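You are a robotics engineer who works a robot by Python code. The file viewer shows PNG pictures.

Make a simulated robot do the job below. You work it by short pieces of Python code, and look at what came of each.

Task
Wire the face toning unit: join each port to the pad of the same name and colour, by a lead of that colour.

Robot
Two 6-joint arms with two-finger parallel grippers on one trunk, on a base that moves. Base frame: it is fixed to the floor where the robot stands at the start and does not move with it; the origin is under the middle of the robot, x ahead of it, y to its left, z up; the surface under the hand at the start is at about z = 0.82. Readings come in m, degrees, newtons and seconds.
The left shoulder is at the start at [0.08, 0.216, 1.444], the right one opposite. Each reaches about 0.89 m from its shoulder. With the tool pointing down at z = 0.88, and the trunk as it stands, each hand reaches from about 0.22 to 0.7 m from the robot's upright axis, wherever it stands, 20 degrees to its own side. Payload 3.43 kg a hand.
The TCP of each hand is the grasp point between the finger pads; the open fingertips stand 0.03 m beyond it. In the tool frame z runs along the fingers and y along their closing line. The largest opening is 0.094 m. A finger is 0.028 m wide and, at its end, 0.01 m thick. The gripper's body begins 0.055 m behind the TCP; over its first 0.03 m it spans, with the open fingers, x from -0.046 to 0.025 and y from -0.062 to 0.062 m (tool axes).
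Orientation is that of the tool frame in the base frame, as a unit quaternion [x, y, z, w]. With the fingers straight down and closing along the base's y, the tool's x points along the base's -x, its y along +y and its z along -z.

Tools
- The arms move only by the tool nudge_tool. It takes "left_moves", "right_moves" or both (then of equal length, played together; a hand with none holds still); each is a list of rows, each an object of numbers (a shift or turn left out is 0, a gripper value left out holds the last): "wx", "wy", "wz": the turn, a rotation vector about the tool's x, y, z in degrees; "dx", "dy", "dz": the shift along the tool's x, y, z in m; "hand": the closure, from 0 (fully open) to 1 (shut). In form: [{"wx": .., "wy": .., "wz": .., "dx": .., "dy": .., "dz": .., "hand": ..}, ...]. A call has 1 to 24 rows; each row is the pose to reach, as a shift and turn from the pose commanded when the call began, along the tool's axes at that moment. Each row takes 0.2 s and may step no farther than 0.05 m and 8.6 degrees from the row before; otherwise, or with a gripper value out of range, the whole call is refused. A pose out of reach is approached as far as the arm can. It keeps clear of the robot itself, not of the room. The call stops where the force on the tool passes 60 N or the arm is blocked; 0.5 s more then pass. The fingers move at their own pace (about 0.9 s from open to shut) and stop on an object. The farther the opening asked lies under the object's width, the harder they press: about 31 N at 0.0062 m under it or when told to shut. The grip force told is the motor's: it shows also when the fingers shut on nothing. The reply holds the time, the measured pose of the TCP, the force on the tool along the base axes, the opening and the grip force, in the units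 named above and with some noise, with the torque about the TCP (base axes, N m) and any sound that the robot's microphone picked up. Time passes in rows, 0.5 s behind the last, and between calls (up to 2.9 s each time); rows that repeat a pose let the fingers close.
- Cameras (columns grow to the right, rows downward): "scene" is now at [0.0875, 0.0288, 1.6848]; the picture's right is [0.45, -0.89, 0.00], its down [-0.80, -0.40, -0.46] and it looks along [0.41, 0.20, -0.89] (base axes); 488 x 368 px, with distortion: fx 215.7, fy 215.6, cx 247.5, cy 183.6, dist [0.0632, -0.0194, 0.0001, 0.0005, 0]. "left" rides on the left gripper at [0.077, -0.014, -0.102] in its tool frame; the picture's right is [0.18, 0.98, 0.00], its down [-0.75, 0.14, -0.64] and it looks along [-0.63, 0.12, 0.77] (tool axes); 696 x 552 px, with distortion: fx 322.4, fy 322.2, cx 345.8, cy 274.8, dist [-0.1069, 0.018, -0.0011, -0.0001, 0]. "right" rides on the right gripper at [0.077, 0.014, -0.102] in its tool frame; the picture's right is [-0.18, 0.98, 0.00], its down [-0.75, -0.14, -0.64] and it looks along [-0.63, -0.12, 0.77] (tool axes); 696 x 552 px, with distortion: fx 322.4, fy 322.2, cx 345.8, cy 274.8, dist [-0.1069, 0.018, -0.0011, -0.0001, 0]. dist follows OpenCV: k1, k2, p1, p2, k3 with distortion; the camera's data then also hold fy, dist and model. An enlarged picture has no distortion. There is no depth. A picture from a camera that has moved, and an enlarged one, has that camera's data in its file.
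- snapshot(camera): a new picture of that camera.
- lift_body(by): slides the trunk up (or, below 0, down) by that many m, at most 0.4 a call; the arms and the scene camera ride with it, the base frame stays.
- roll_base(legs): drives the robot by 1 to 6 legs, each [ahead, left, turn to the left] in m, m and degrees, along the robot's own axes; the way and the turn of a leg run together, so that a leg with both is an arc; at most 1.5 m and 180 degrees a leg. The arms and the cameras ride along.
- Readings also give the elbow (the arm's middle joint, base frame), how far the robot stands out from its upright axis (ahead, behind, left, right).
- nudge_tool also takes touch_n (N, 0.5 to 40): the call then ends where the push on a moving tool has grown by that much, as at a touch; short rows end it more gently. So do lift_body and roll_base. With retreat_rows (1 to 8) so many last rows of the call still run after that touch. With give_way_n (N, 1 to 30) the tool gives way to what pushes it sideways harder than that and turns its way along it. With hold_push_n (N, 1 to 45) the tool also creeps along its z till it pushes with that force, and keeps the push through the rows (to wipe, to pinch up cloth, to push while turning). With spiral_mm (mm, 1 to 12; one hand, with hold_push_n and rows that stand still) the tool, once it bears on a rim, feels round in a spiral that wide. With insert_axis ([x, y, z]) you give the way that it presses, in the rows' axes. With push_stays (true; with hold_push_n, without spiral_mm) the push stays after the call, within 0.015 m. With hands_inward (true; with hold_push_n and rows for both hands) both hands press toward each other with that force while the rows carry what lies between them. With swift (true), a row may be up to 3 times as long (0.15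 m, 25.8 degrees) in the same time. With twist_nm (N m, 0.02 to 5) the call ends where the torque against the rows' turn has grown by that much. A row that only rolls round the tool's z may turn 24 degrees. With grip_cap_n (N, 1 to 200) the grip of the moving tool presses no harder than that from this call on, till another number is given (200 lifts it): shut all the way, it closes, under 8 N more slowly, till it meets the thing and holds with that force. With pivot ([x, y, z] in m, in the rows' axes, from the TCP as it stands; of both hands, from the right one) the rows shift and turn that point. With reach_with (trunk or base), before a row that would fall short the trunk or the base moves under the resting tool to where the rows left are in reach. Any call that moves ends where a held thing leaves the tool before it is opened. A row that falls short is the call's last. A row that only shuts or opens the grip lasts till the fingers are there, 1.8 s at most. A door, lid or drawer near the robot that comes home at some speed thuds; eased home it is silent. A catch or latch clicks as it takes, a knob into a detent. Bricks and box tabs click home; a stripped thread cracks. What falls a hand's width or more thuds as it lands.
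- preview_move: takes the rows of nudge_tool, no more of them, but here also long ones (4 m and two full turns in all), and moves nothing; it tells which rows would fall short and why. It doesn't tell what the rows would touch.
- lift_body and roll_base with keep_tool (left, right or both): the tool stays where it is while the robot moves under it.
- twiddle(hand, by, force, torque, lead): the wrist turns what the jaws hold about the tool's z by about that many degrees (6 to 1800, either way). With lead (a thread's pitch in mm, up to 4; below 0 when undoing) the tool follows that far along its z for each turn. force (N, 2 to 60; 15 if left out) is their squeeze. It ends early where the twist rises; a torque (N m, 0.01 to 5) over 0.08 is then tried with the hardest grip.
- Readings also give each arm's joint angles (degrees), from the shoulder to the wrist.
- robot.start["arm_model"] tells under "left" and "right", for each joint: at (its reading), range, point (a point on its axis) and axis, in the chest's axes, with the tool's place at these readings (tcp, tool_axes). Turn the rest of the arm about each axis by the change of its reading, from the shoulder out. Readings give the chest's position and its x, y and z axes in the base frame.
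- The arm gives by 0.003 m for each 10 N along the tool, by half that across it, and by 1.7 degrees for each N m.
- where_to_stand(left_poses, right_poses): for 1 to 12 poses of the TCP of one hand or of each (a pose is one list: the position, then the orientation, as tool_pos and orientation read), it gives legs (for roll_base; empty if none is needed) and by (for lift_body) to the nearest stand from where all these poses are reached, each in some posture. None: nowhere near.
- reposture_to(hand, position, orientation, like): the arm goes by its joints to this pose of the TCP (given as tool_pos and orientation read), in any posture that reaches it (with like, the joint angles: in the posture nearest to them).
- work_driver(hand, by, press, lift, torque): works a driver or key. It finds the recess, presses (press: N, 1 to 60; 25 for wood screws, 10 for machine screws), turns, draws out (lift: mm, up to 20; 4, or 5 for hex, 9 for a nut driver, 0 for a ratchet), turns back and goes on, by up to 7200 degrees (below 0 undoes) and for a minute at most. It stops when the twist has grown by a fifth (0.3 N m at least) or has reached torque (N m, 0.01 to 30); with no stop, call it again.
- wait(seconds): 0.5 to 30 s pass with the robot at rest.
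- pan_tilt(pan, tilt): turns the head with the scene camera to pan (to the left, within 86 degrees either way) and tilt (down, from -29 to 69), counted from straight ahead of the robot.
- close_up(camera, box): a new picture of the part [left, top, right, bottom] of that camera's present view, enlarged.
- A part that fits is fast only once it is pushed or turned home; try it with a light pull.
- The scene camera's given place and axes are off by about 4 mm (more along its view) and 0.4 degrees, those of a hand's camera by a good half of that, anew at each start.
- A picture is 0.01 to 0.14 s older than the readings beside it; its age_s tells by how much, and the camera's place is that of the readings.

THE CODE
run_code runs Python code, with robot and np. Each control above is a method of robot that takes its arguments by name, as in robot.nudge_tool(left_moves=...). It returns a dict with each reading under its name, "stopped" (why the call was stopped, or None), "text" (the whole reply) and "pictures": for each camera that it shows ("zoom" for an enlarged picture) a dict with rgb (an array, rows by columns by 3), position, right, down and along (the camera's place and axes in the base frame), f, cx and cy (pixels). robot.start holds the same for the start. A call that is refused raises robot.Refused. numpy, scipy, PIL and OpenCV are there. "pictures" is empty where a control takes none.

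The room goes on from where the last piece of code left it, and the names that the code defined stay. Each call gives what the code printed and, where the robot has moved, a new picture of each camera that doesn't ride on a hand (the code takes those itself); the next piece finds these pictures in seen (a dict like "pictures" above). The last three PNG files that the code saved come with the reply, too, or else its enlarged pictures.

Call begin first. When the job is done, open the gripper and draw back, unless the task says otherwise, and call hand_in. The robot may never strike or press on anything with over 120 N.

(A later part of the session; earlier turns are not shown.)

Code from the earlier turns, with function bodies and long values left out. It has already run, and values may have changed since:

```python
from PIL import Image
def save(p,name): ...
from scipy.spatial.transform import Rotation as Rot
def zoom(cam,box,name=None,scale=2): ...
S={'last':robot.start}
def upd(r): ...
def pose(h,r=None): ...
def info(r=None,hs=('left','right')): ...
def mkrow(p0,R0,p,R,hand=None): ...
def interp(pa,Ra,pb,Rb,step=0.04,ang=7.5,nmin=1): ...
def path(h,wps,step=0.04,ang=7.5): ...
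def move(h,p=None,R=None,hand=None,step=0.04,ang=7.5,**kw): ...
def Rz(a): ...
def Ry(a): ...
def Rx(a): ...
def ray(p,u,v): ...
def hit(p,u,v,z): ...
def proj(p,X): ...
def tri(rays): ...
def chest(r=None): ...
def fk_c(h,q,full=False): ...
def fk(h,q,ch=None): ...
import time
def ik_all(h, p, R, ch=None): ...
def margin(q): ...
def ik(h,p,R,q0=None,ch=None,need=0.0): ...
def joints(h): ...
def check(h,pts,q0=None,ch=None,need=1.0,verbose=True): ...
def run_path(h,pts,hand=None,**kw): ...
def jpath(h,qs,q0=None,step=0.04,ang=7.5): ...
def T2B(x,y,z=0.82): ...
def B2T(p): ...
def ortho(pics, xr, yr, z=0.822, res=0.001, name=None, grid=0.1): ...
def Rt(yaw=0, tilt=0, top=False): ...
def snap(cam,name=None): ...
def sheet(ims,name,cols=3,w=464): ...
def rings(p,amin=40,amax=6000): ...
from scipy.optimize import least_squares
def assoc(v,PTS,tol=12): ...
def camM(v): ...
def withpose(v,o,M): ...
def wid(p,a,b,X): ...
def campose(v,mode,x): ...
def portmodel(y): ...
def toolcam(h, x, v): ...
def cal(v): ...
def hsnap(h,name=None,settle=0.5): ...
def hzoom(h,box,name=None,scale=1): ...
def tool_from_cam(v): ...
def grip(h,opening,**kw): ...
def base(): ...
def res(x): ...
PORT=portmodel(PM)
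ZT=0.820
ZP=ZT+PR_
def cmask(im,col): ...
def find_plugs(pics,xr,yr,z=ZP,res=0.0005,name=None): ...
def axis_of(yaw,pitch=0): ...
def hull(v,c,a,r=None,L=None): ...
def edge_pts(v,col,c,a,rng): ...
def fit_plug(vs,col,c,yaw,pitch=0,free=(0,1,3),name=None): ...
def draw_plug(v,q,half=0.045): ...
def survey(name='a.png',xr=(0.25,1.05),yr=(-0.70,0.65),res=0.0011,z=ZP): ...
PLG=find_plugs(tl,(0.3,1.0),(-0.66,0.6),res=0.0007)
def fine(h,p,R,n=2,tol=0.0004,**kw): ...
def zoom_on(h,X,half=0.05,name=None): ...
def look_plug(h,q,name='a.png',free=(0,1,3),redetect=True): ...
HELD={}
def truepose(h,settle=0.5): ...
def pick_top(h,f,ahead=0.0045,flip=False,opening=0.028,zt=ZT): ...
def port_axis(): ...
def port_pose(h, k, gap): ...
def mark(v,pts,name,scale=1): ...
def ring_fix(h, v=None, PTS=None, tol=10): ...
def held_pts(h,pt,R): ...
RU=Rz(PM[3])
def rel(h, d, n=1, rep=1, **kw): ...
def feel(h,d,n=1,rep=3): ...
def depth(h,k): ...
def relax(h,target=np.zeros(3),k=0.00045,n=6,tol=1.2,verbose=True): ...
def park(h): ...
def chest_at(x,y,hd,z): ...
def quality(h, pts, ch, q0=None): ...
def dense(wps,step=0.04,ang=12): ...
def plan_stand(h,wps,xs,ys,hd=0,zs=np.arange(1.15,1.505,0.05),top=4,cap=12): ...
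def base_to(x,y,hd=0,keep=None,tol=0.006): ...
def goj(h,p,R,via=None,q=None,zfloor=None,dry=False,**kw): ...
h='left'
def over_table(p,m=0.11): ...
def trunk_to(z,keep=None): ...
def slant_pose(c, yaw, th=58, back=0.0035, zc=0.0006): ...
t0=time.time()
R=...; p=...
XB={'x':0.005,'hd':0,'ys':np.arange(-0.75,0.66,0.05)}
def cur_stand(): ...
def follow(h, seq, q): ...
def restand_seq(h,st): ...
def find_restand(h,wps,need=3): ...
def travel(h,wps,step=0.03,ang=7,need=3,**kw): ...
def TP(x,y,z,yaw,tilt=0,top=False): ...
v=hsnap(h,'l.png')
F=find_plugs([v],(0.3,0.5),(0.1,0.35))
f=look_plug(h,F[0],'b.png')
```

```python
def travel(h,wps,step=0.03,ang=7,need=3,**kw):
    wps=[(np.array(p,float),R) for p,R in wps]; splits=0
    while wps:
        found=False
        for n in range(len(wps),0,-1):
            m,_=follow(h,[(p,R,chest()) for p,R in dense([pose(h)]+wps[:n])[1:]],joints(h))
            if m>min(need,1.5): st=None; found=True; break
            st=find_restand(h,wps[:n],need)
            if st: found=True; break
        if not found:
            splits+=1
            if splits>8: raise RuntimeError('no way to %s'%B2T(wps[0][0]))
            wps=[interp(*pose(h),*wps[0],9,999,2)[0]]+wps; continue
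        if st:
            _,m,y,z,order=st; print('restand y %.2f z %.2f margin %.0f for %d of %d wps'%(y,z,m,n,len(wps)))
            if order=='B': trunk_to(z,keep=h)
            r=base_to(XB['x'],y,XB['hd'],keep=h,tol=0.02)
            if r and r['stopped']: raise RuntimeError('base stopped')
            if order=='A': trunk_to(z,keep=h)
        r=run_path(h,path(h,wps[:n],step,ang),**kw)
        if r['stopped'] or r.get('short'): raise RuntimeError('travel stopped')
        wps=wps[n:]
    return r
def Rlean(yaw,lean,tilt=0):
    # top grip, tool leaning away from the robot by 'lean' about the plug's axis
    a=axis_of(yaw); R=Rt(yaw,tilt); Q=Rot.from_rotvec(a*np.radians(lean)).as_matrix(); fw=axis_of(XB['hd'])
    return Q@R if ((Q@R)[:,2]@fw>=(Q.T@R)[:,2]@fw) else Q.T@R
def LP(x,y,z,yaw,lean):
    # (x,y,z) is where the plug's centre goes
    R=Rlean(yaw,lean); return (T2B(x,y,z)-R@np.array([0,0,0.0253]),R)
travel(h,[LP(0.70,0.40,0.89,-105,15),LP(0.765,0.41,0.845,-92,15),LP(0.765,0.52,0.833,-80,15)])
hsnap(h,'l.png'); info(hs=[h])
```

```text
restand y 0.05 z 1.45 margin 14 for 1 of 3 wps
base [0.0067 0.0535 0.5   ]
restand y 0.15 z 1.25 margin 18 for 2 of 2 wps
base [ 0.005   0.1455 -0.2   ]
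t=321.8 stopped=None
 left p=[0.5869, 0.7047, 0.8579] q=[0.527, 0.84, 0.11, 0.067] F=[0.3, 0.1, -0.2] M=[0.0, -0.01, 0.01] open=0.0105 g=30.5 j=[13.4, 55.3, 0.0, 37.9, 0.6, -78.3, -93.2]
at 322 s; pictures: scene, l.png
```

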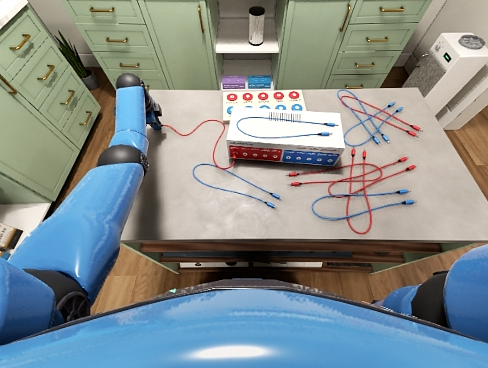

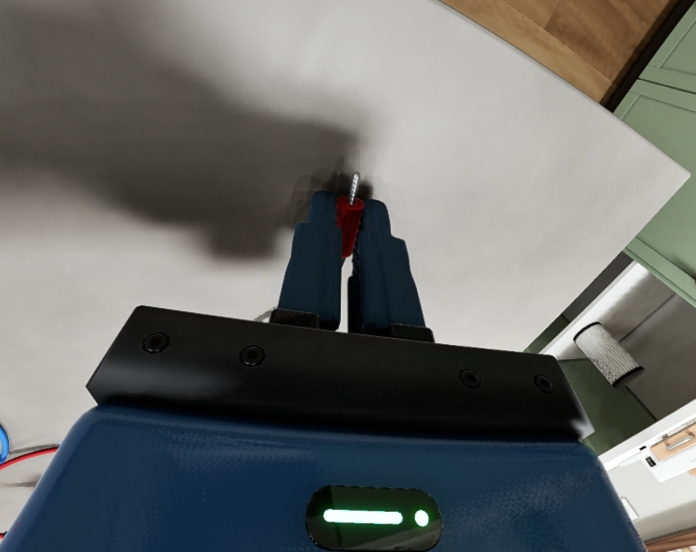

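```python
def release(h,down=0.0,opening=0.022,up=0.05):
    if down: rel(h,[0,0,-down],touch_n=3)
    upd(robot.nudge_tool(**{h+'_moves':[dict(hand=float(x)) for x in np.linspace(0.87,1-opening/0.094,4)]+[dict(hand=1-opening/0.094)]*2}))
    p,R=pose(h); return travel(h,[(p-R[:,2]*0.02,R),(p-R[:,2]*0.02+[0,0,up],R)],step=0.015)
release(h,0.0015)
hsnap(h,'l.png')
trunk_to(1.45)
park('left')
tl=survey('a.png',xr=(0.25,1.02),yr=(-0.65,0.65),res=0.0011)
```

```text
at 341 s; pictures: scene, l.png, a.png
```

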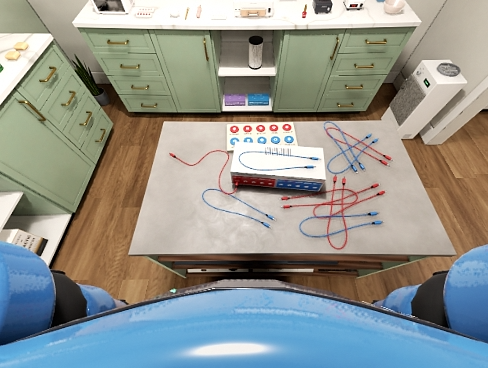

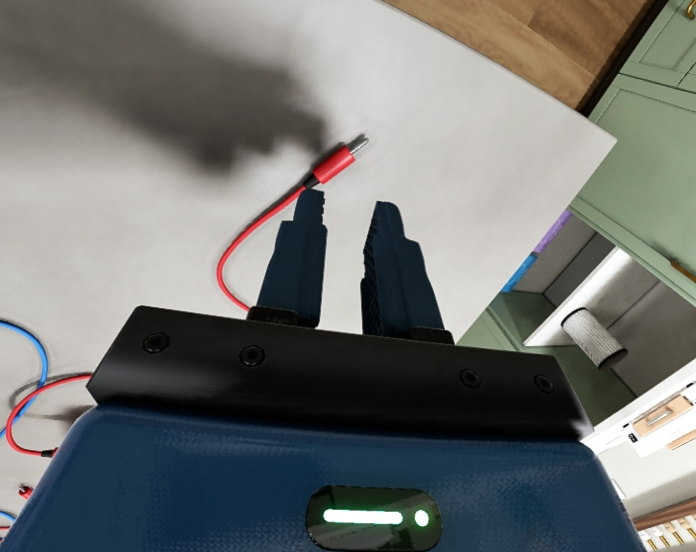

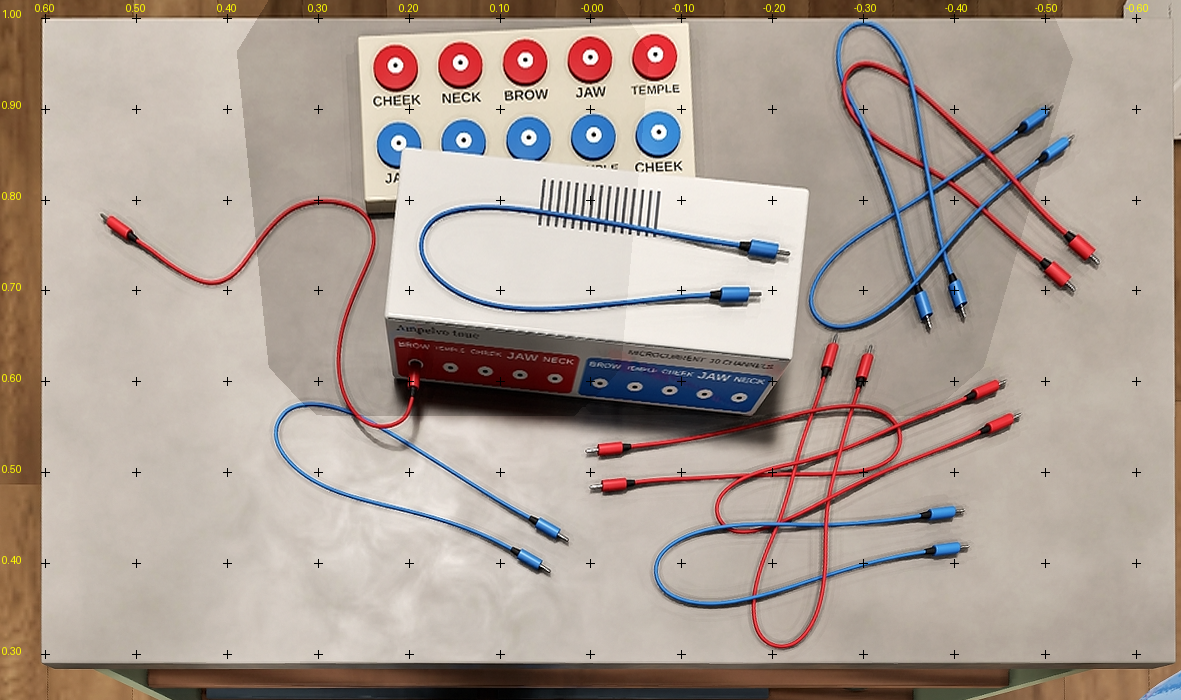

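```python
base_to(0.005,-0.15)
h='right'; grip(h,0.094)
goj(h,*TP(0.52,-0.25,0.97,0),via=[[40,10,0,100,0,-108,0]])
v=hsnap(h,'r.png')
zs_=[hzoom(h,b) for b in ([100,0,400,238],[300,0,600,238],[100,120,400,358],[300,120,600,358])]
ortho(zs_,(0.33,0.65),(-0.42,-0.08),z=0.825,res=0.0003,name='a.png',grid=0.05)
```

```text
base [ 0.0043 -0.1475  0.    ]
q [ -14.   16.    0.   92.   -0. -108.   14.] zmin 0.968
at 349 s; pictures: scene, r.png, a.png
```

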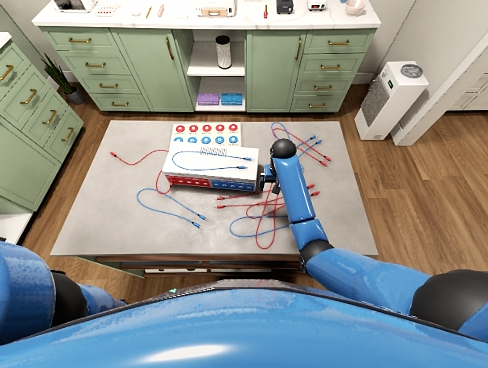

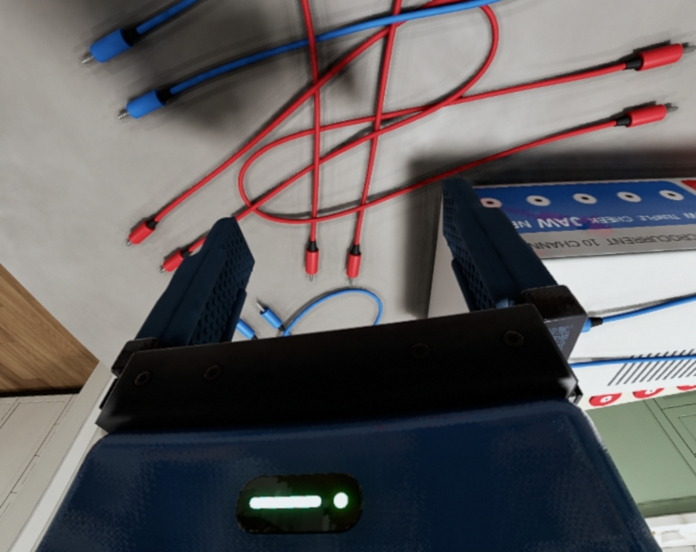

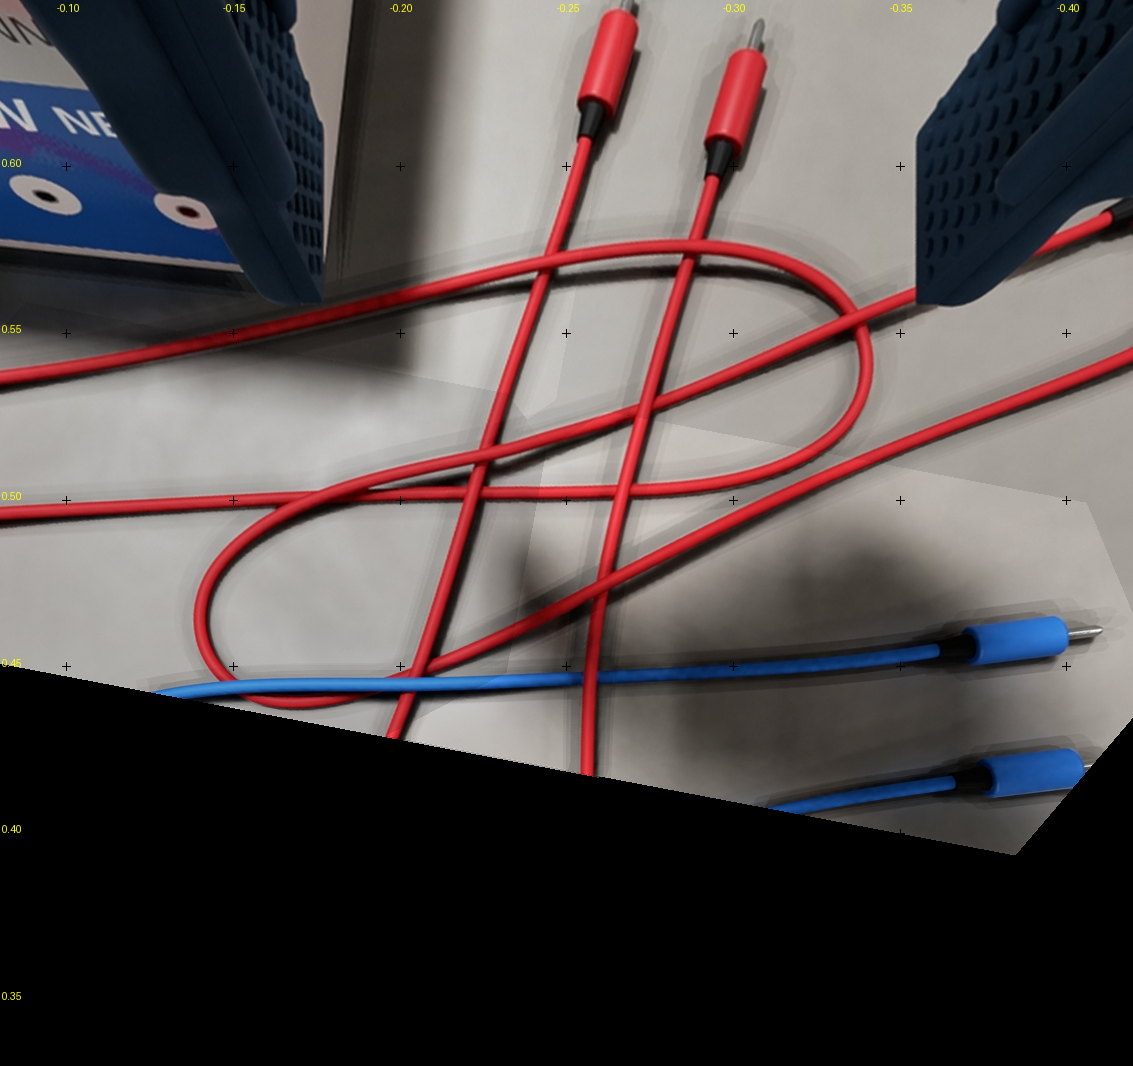

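```python
def approach(h,q,flip=False,z=0.89,name='b.png'):
    psi=q['yaw']+(180 if flip else 0); c=q['c']; dz=c[2]-ZP
    grip(h,0.06)
    travel(h,[TP(c[0],c[1],z+0.03+dz,psi),TP(c[0],c[1],z+dz,psi)])
    # make sure the grasp pose is reachable from this stand
    m,_=follow(h,[(T2B(c[0],c[1],0.849+dz),Rt(psi),chest())],joints(h))
    if m<2:
        st=find_restand(h,[TP(c[0],c[1],0.849+dz,psi)]); _,m,y,zz,order=st; print('restand',y,zz)
        if order=='B': trunk_to(zz,keep=h)
        base_to(XB['x'],y,XB['hd'],keep=h,tol=0.02)
        if order=='A': trunk_to(zz,keep=h)
    return look_plug(h,q,name)
f=approach(h,PLG[4])
pick_top(h,f)
move(h,pose(h)[0]+[0,0,0.04],step=0.015)
upd(robot.pan_tilt(pan=0,tilt=50))
travel(h,[TP(0.57,-0.40,1.0,-55,15),TP(0.55,-0.35,1.17,-40,45)],step=0.02)
tl=survey('a.png',xr=(0.25,0.8),yr=(-0.65,0.1),res=0.0009)
```

```text
plug red [ 0.5929 -0.4322  0.8257] yaw -67.1 pitch 0.0 n 63 err 0.26
in hand c [-0.0062  0.      0.0282] axis [-0.9999 -0.0034 -0.0066] open 0.0106 g 30.7 F [0.15, -0.04, 0.21]
at 365 s; pictures: scene, b.png, a.png
```

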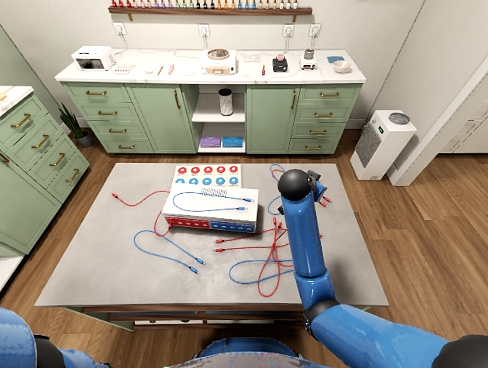

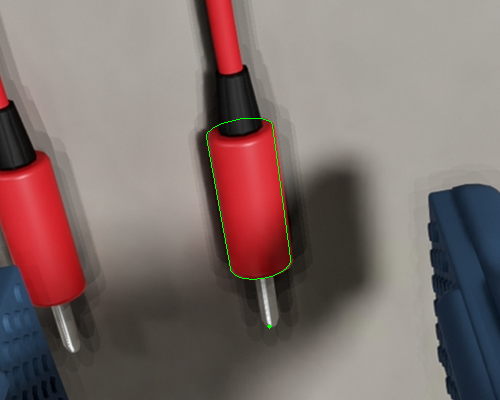

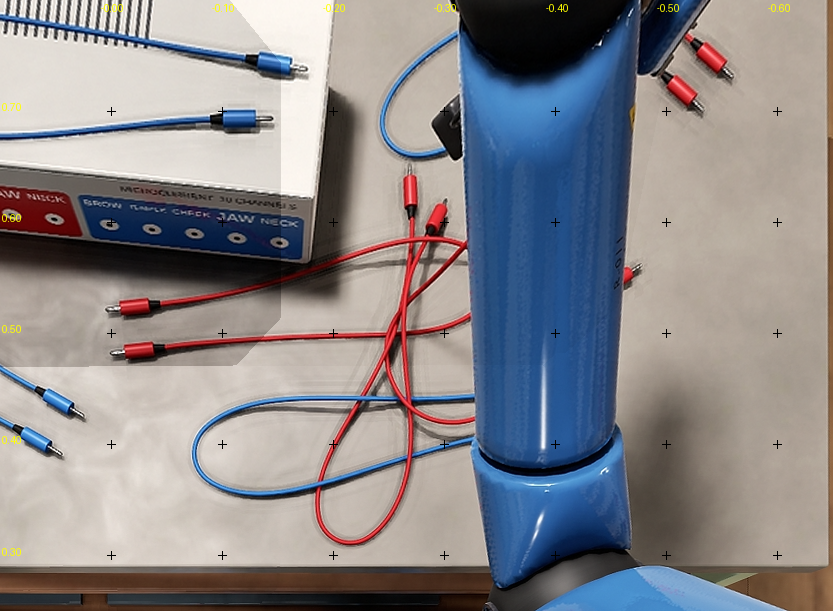

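```python
info(hs=['right'])
grip('left',0.094)
goj('left',*TP(0.40,-0.02,1.06,-80,40),via=[[30,10,0,100,0,-100,-30]],zfloor=0.95)
hsnap('left','l.png'); hsnap('right','r.png',0)
```

```text
t=364.1 stopped=None
 right p=[0.6233, -0.1843, 1.1719] q=[0.195, 0.902, -0.082, 0.377] F=[0.3, 0.7, 0.4] M=[0.02, -0.03, 0.01] open=0.0106 g=31.4 j=[-16.8, 14.5, 0.0, 122.8, -38.3, -104.9, 36.2]
q [   8.   -5.    0.  126.   44. -112.  -67.] zmin 0.967
at 376 s; pictures: scene, l.png, r.png
```

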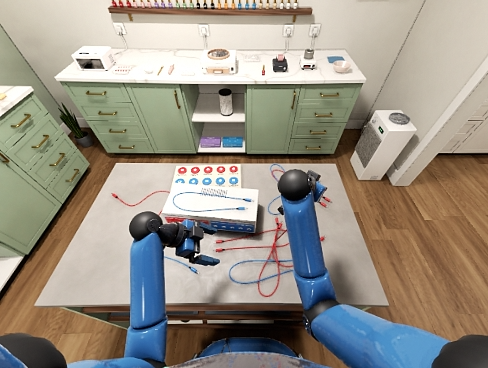

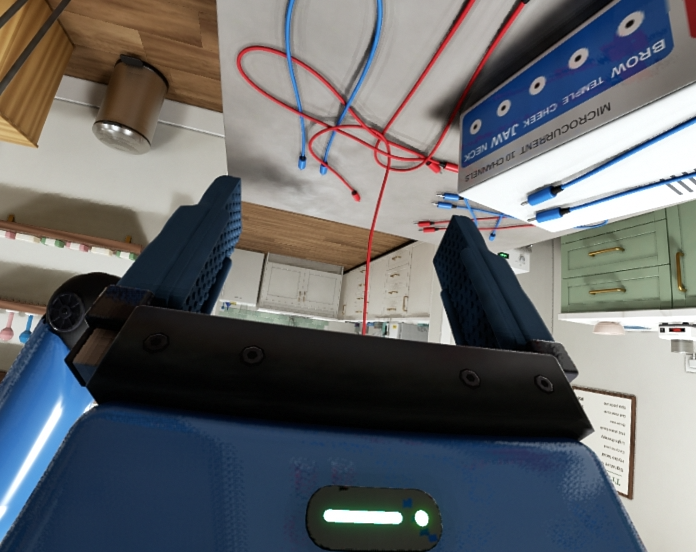

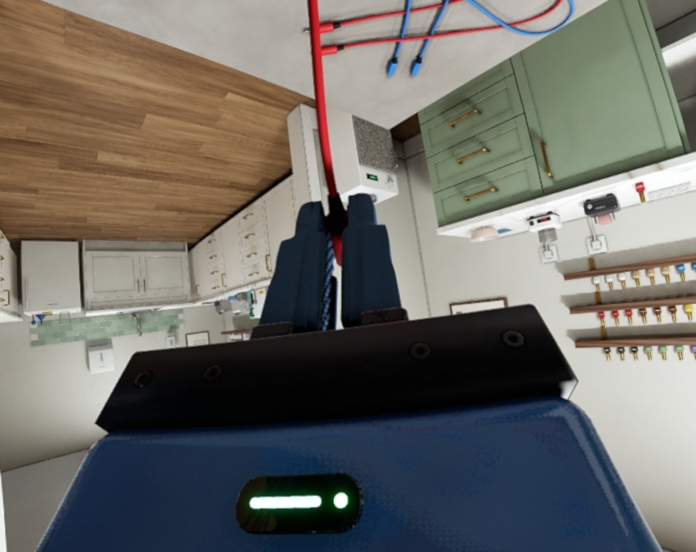

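```python
def up(p,name):
    Image.fromarray(np.asarray(p['rgb']).astype(np.uint8)[::-1,::-1]).save(name)
move('left',*TP(0.42,-0.08,1.0,-80,22))
travel(h,[TP(0.53,-0.33,1.33,-20,70)],step=0.015)
v=hsnap('left'); up(v,'a.png')
travel(h,[TP(0.52,-0.32,1.45,-10,85)],step=0.012)
v=hsnap('left'); up(v,'b.png'); info(hs=[h])
```

```text
restand y -0.35 z 1.45 margin 19 for 1 of 1 wps
base [ 0.0045 -0.3482  0.2   ]
t=390.5 stopped=None
 right p=[0.5868, -0.1651, 1.4518] q=[-0.038, 0.736, 0.034, 0.675] F=[0.1, 0.2, -0.7] M=[-0.02, 0.01, -0.02] open=0.0106 g=31.1 j=[-50.3, 35.4, 0.0, 128.3, -60.4, -86.8, 14.0]
at 391 s; pictures: scene, a.png, b.png
```

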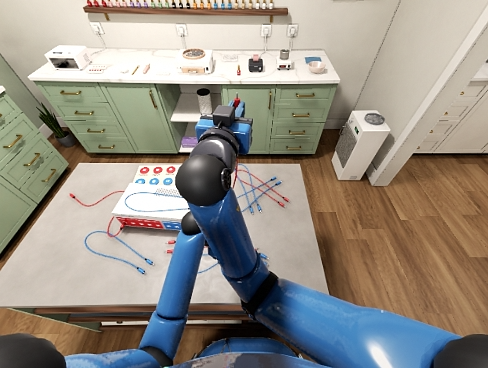

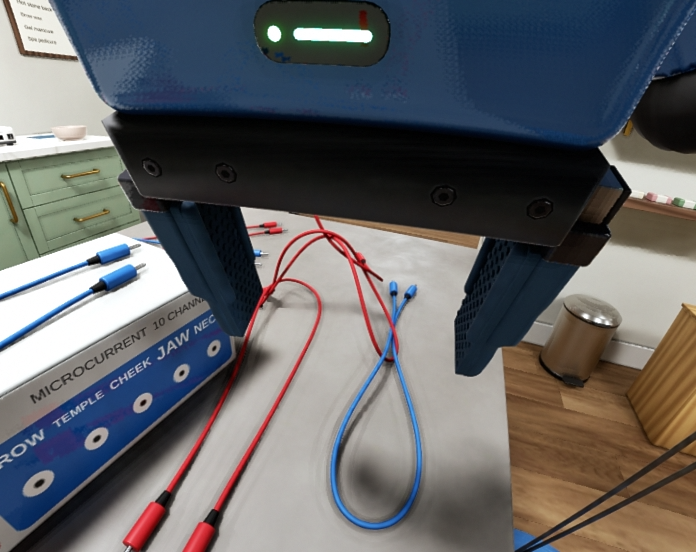

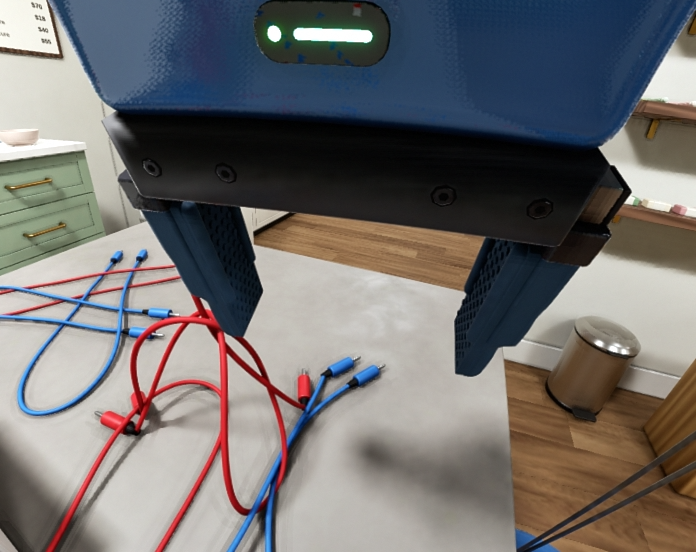

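```python
print(B2T(pose('left')[0]),S['last']['chest position'])
pts=path('left',[TP(0.40,-0.10,1.0,-75,25)]); print(check('left',pts)); run_path('left',pts)
v=hsnap('left'); up(v,'a.png')
z=hzoom('left',[230,150,500,364]); up(z,'b.png')
```

```text
[ 0.4196 -0.2823  0.9999] [0.101, -0.3343, 1.4472]
limit/jump at 4 5 [0.4121 0.0134 1.    ] [  14.6547   -4.7821    0.      120.3535   26.744  -113.4609  -79.5896] [  21.6181   -3.8313    0.      119.202    27.7514 -115.6727  -84.6326]
None
at 393 s; pictures: scene, a.png, b.png
```

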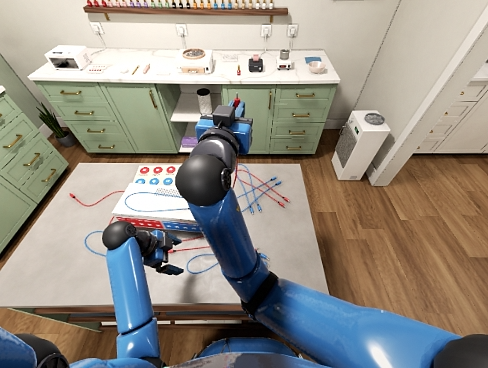

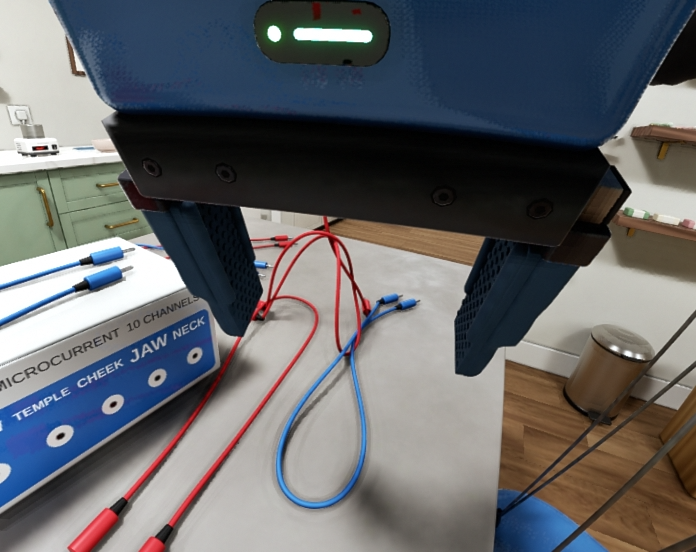

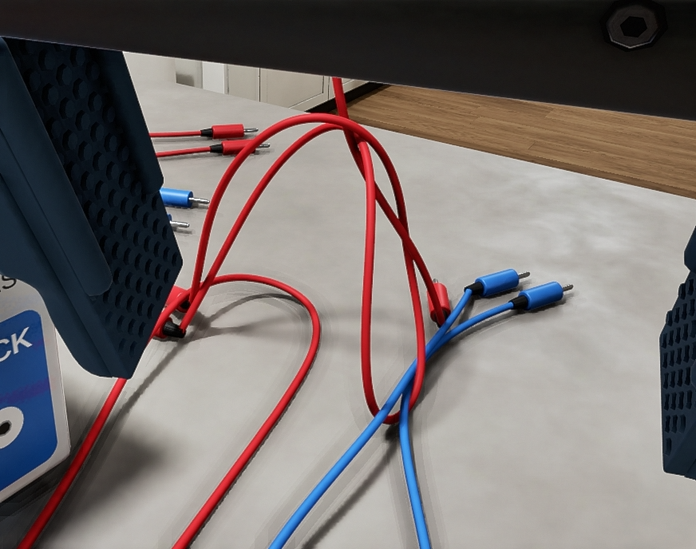

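```python
def safe(h,wps,step=0.03,ang=7,**kw):
    pts=path(h,wps,step,ang); assert check(h,pts) is not None
    return run_path(h,pts,**kw)
safe('left',[TP(0.42,-0.09,1.0,-78,36)])
p,R=pose(h); yv=axis_of(90)
safe(h,[(p+yv*0.06+[0,0,0.0],R),(p-yv*0.06+[0,0,0.02],R),(p+yv*0.03+[0,0,0.05],R),(p+[0,0,0.08],R)],step=0.02)
v=hsnap('left',settle=1); up(v,'a.png'); info(hs=[h])
```

```text
limit/jump at 0 2 [0.4201 0.0199 0.9998] [  21.5   -4.3    0.   119.4   27.6 -115.1  -84.4] [  24.5214   -1.9041    0.      115.4214   33.4964 -115.7196  -86.7792]
Traceback (most recent call last):
  File "code56", line 5, in <module>
    safe('left',[TP(0.42,-0.09,1.0,-78,36)])
    ~~~~^^^^^^^^^^^^^^^^^^^^^^^^^^^^^^^^^^^^
  File "code56", line 3, in safe
    pts=path(h,wps,step,ang); assert check(h,pts) is not None
                                     ^^^^^^^^^^^^^^^^^^^^^^^^
AssertionError
at 393 s; pictures: none, as the robot has not moved
```

```python
safe('left',[TP(0.43,-0.11,0.97,-66,38)])
p,R=pose(h); yv=axis_of(90)
safe(h,[(p+yv*0.06+[0,0,0.0],R),(p-yv*0.06+[0,0,0.02],R),(p+yv*0.03+[0,0,0.05],R),(p+[0,0,0.08],R)],step=0.02)
v=hsnap('left',settle=1); up(v,'a.png'); info(hs=[h])
```

```text
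t=399.2 stopped=None
 right p=[0.5849, -0.1655, 1.5306] q=[-0.038, 0.736, 0.034, 0.675] F=[0.6, 0.3, 0.0] M=[0.03, -0.01, -0.02] open=0.0106 g=30.9 j=[-50.5, 48.4, 0.0, 126.0, -60.4, -92.1, 4.8]
at 399 s; pictures: scene, a.png
```

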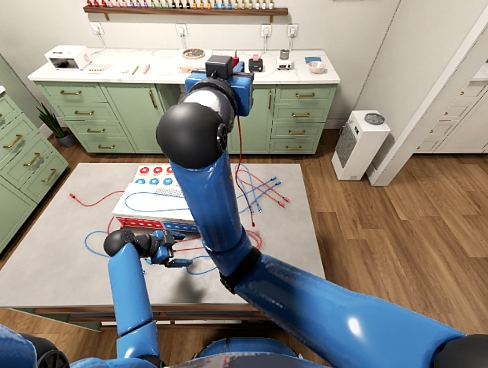

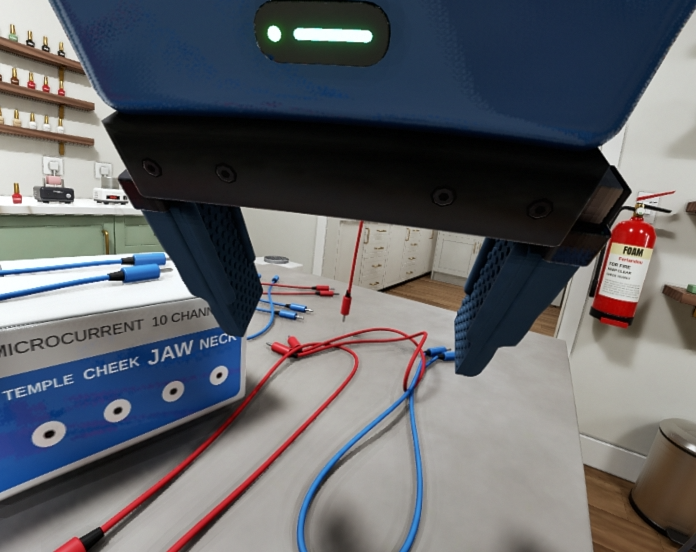

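```python
upd(robot.wait(seconds=2))
v=hsnap('left'); z1_=hzoom('left',[290,190,410,285],'a.png'); z2_=zoom('scene',[215,190,296,251],'b.png',1.4)
p,R=pose(h); print(B2T(p+R@HELD[h]['c']))
```

```text
[ 0.5454 -0.3243  1.5344]
at 405 s; pictures: scene, a.png, b.png
```

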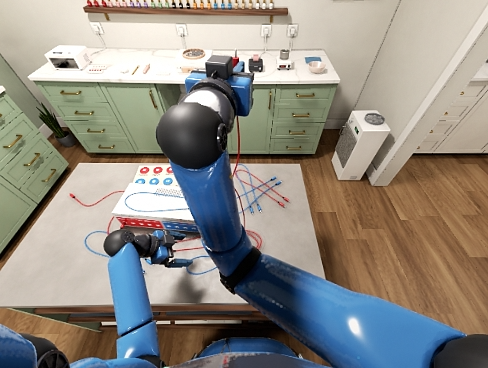

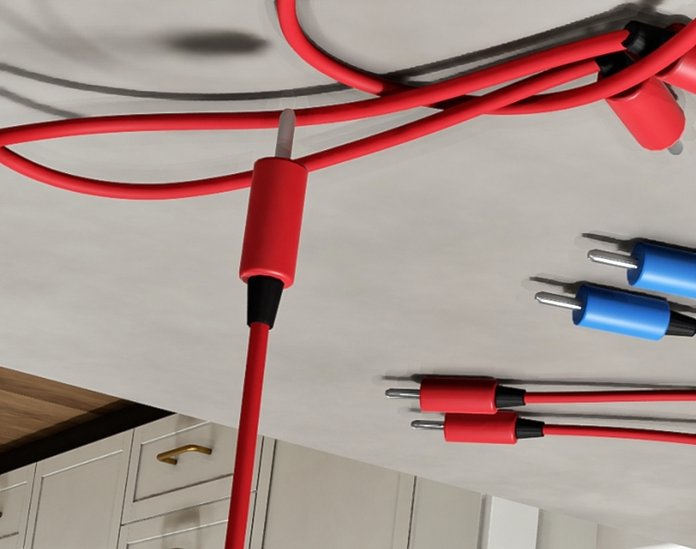

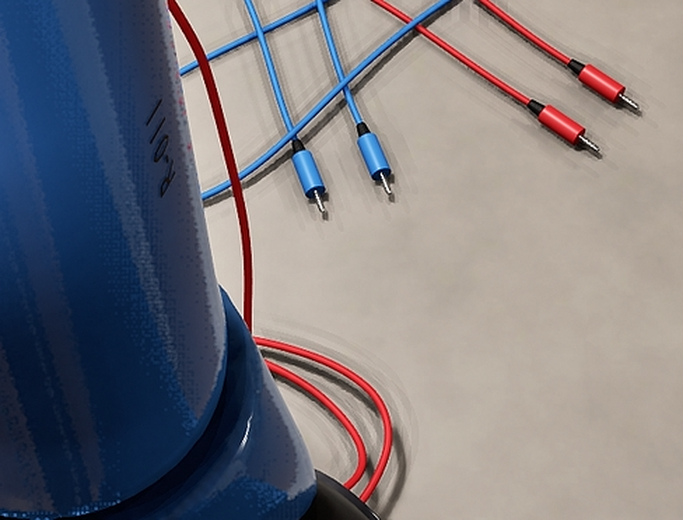

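```python
o,d=ray(z1_,287,108); D=z1_['f']*0.0115/53; X=o+d*D/(d@z1_['along']); print(D,B2T(X))
# length of the blue lead on the unit's top, traced in the earlier survey
def trace_len(tl,pix,z,xr=(0.25,1.02),yr=(-0.65,0.65),res=0.0011):
    o=tl[0]['position']; P=[]
    for u,v_ in pix:
        X=T2B(xr[1]-v_*res,yr[1]-u*res,ZP); P.append(o+(X-o)*(z-o[2])/(X[2]-o[2]))
    return np.linalg.norm(np.diff(P,axis=0),axis=1).sum()
px=[(741,246),(650,231),(560,213),(500,206),(460,211),(432,226),(421,246),(430,272),(460,295),(510,308),(560,309),(630,301),(712,295)]
print('cable (relief to relief)',np.linalg.norm(np.diff(px,axis=0),axis=1).sum()*0.0011*(1.70-0.933)/(1.70-0.826))
px=[(412,400),(405,418),(378,426),(352,410),(339,365),(347,310),(368,265),(374,238),(362,212),(325,200),(290,210),(255,248),(235,275),(210,283),(180,273),(135,238)]
print('R1',np.linalg.norm(np.diff(px,axis=0),axis=1).sum()*0.0011)
```

```text
0.40013490566037735 [ 0.5456 -0.3354  0.8372]
cable (relief to relief) 0.6361360431709631
R1 0.6179968794725861
at 405 s; pictures: none, as the robot has not moved
```

```python
safe('left',[TP(0.40,-0.05,0.98,-50,20)]); park('left')
trunk_to(1.50)
travel(h,[TP(0.55,-0.33,1.66,0,85)],step=0.02)
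base_to(0.005,0.45)
print(B2T(pose(h)[0]))
travel(h,[TP(0.69,0.55,1.62,0,85)],step=0.02)
upd(robot.wait(seconds=3)); info(hs=[h])
```

```text
base [ 0.0091  0.4533 -0.6   ]
[0.5545 0.4651 1.6602]
t=425.7 stopped=None
 right p=[0.5114, 0.7196, 1.6189] q=[-0.102, 0.731, 0.091, 0.669] F=[-0.9, -0.3, 0.1] M=[0.03, 0.02, -0.03] open=0.0106 g=31.2 j=[-39.0, 62.2, 0.0, 93.0, -39.9, -75.8, 15.5]
at 426 s; pictures: scene
```

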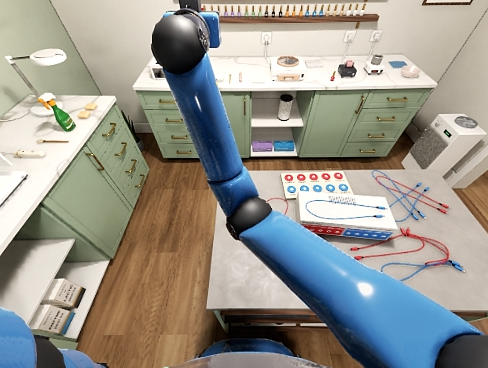

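```python
from scipy.interpolate import splprep,splev
LH=0.697
def lay_wps(h,G,psi0=0,psi1=-6,zend=0.885,n=12,s0=0.0):
    G=np.array(G,float); tck,_=splprep(G.T,s=0,k=min(3,len(G)-1)); C=np.array(splev(np.linspace(0,1,200),tck)).T
    s=np.r_[0,np.cumsum(np.linalg.norm(np.diff(C,axis=0),axis=1))]; print('ground length %.3f'%s[-1]); out=[]
    for t in np.linspace(s0,1,n+1):
        xy=[np.interp(t*s[-1],s,C[:,i]) for i in (0,1)]; z=max(zend,0.82+LH*(1-t)-0.02*min(1,t*8))
        tilt=float(np.interp(z,[0.89,0.95,1.1,1.35],[0,15,50,85])); R=Rt(psi0+(psi1-psi0)*t,tilt)
        out.append((T2B(xy[0],xy[1],z)-R@HELD[h]['c'],R))
    return out
W=lay_wps(h,[(0.712,0.55),(0.72,0.46),(0.715,0.38),(0.62,0.325),(0.50,0.32),(0.43,0.25),(0.45,0.18),(0.53,0.162)])
travel(h,W,step=0.015)
info(hs=[h]); hsnap(h,'r.png')
```

```text
ground length 0.674
t=444.6 stopped=None
 right p=[0.4576, 0.2977, 0.9141] q=[-0.087, 0.996, -0.001, -0.001] F=[-0.2, 0.9, -0.6] M=[-0.02, 0.03, -0.01] open=0.0106 g=30.8 j=[9.6, 13.6, 0.0, 76.6, -0.1, -90.2, -4.1]
at 445 s; pictures: scene, r.png
```

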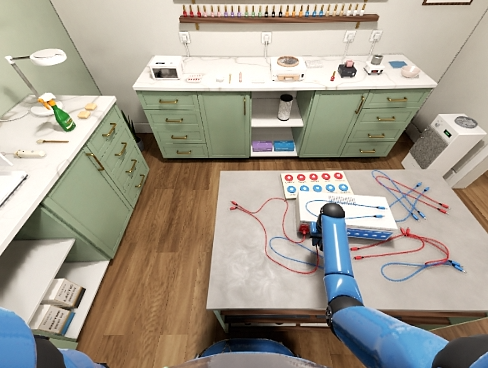

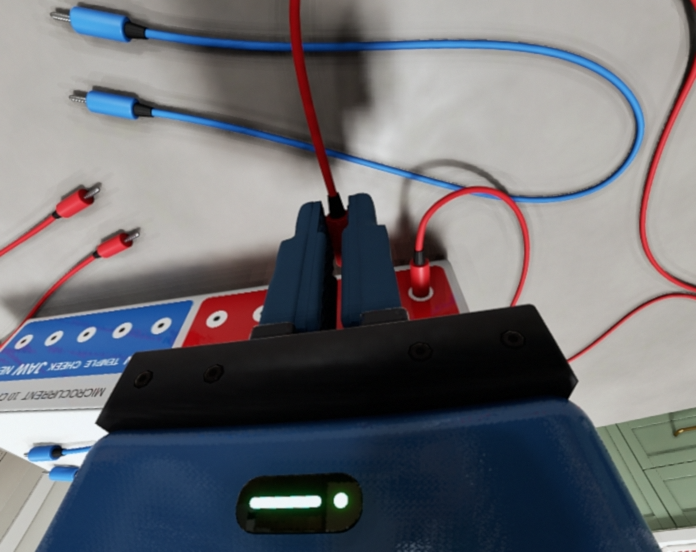

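```python
def tip_err(h,k,verbose=False):
    v=hsnap(h,settle=0); v['rings']=rings(v); obs=assoc(v,PORT,10); o,M=camM(v)
    def res(x):
        w=withpose(v,o+x/1000,M); return np.r_[np.concatenate([(proj(w,PORT[j])-uv)/0.25 for j,uv in obs]),x/1.0]
    d=least_squares(res,np.zeros(3)).x/1000 if len(obs)>=1 else np.zeros(3)
    pt,Rr=tool_from_cam(v); P=held_pts(h,pt+d,Rr)
    return RU.T@(P[0]-PORT[k]),len(obs),P,d
def line_up(h,k,gap,dz=0.0,n=4):
    for i in range(n):
        upd(robot.wait(seconds=0.5)); e,no,P,d=tip_err(h,k); err=np.array([-gap,0,dz])-e
        print(' tip',(e*1000).round(1),'rings',no,'fix',(RU.T@d*1000).round(1))
        if abs(err[0])<0.0012 and np.abs(err[1:]).max()<0.0005: break
        if i<n-1: rel(h,RU@err,n=max(1,int(np.linalg.norm(err)/0.008)+1),rep=0)
    return P
def side_view(ho,P,k,name='a.png',half=0.035):
    dr,vr=ring_fix(ho); dr=np.zeros(3) if dr is None else dr
    z=zoom_on(ho,(P[1]+PORT[k])/2,half=half); z['position']=z['position']+dr
    im=mark(z,list(P)+[PORT[k]],None,1.3); Image.fromarray(im[::-1,::-1]).save(name); return z
k=1; p,R=port_pose(h,k,0.02)
safe(h,[(p+[0,0,0.005],R)],step=0.015); fine(h,p,R)
P=line_up(h,k,0.008)
goj('left',*TP(0.50,0.40,0.97,-85,30),via=[[20,10,0,100,0,-108,0]],zfloor=0.94)
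safe('left',[TP(0.515,0.35,0.915,-85,33)])
P=line_up(h,k,0.008,n=1)
zs_=side_view('left',P,k)
```

```text
tip [-18.7  -1.9  -2.1] rings 5 fix [ 1.  -1.5 -0.8]
 tip [-8.6 -0.3  0.9] rings 5 fix [ 0.5 -1.8  0.1]
 tip [-8.3 -0.  -0.2] rings 5 fix [ 0.4 -1.3 -0.4]
q [-22.  12.   0.  84.  27. -82. -63.] zmin 0.970
 tip [-8.2 -0.1 -0.4] rings 5 fix [ 0.3 -1.1 -0.3]
only 1 rings
at 459 s; pictures: scene, a.png
```

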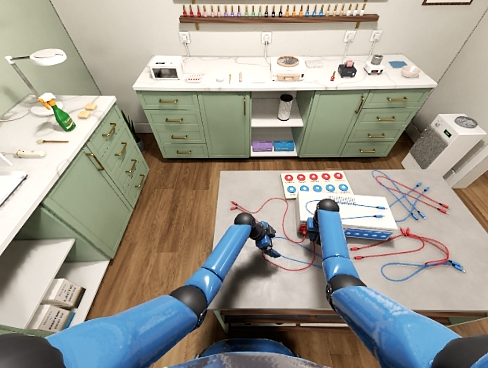

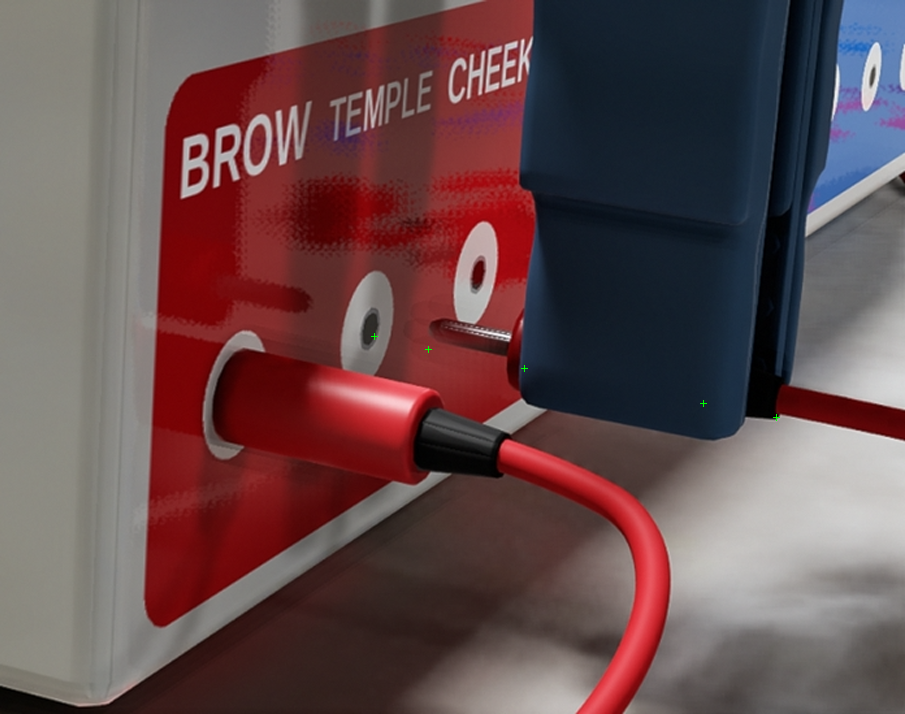

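```python
def adjust(h,dz_mm,pitch_up):
    # plug is dz_mm higher (away from the fingertips) and its pin points up by pitch_up degrees
    H=HELD[h]; H['c']=H['c']-np.array([0,0,dz_mm/1000]); a=H['a']; ang=np.arctan2(a[2],-a[0])-np.radians(pitch_up); H['a']=np.array([-np.cos(ang),0,np.sin(ang)])
def extra(r): return [l for l in r['text'].split('\n') if not any(l.startswith(s) for s in ('time_s','left_','right_','left joints','right joints','trunk','robot x','stands','chest','head'))]
adjust(h,1.2,1.05)
p,R=port_pose(h,k,0.008); fine(h,pose(h)[0],R,n=1)
P=line_up(h,k,0.004)
zs_=side_view('left',P,k,'a.png')
ax=(pose(h)[1].T@port_axis()).tolist()
r=upd(robot.nudge_tool(right_moves=[dict(dx=0)]*6,hold_push_n=16,spiral_mm=3,insert_axis=ax)); print(extra(r),r['right_wrist_force'],r['time_s'])
e,no,P,d=tip_err(h,k); print(e*1000,no,RU.T@d*1000)
zs_=side_view('left',P,k,'b.png')
```

```text
tip [-7.7 -0.7  1.3] rings 5 fix [ 1.  -1.5 -0.5]
 tip [-4.6 -0.2  0.5] rings 5 fix [ 0.6 -1.5 -0.2]
only 0 rings
['the right tool went since the first touch: [0.0064, 0.0016, 0.0012]', 'heard: snap', 'stopped in row 6 (right hand): it sank and bears again, or is held from two sides; the commanded pose is now the measured one'] [-2.9, -1.6, 1.6] 466.0
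[13.988  -0.6079 -1.189 ] 5 [ 1.1532 -1.377  -1.3225]
only 0 rings
at 466 s; pictures: scene, a.png, b.png
```

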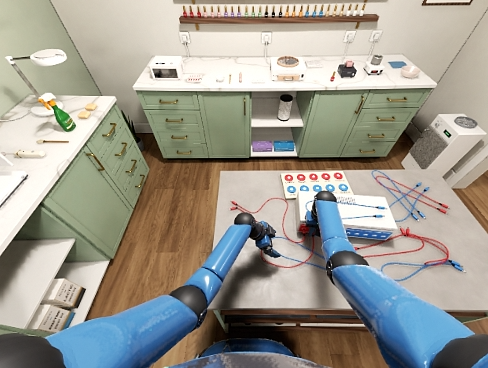

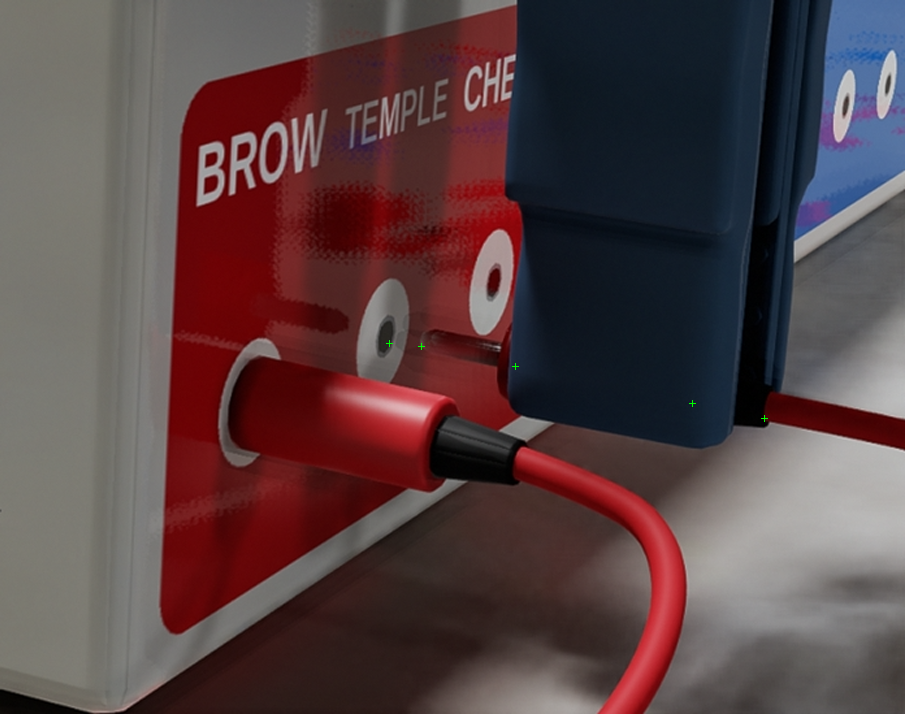

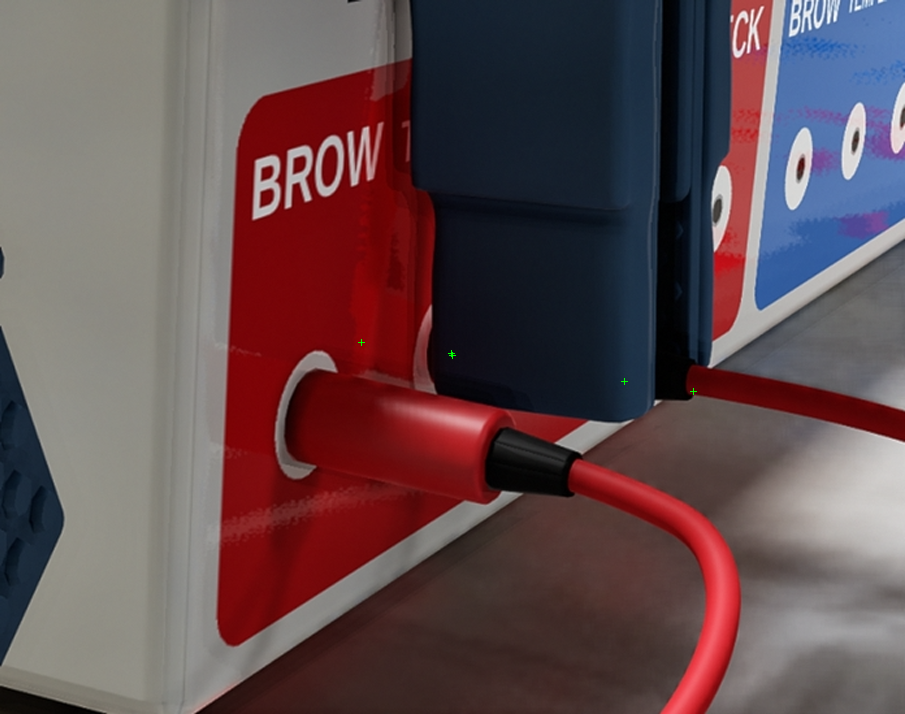

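```python
def pull_test(h,k):
    e0=tip_err(h,k)[0]; n=port_axis(); tot=0
    for i in range(5):
        r,F,ex=feel(h,-n*0.0015); tot+=0.0015
        if F@n>2.0: break
    e1=tip_err(h,k)[0]; print('pull %.1f N, depth %.1f -> %.1f'%(F@n,e0[0]*1000,e1[0]*1000),ex)
    if F@n>1.5: r,F,ex=feel(h,n*0.0015)
    return e1[0]>0.0128
def let_go_port(h):
    grip(h,0.023); upd(robot.wait(seconds=0.5))
    safe(h,[(pose(h)[0]+[0,0,0.025]-port_axis()*0.004,None)],step=0.009)
    travel(h,[(pose(h)[0]+np.array([0,0,0.04])-port_axis()*0.04,pose(h)[1])])
print(pull_test(h,k)); let_go_port(h)
z=zoom_on('left',PORT[k],half=0.05); up(z,'b.png')
safe('left',[TP(0.48,0.42,0.98,-60,20)]); park('left'); park('right')
base_to(0.005,0.0)
upd(robot.pan_tilt(pan=0,tilt=58))
tl=survey('a.png',xr=(0.25,1.02),yr=(-0.65,0.65),res=0.0011)
```

```text
pull 4.6 N, depth 14.0 -> 13.9 []
True
base [ 0.0114  0.0031 -0.1   ]
at 492 s; pictures: scene, b.png, a.png
```

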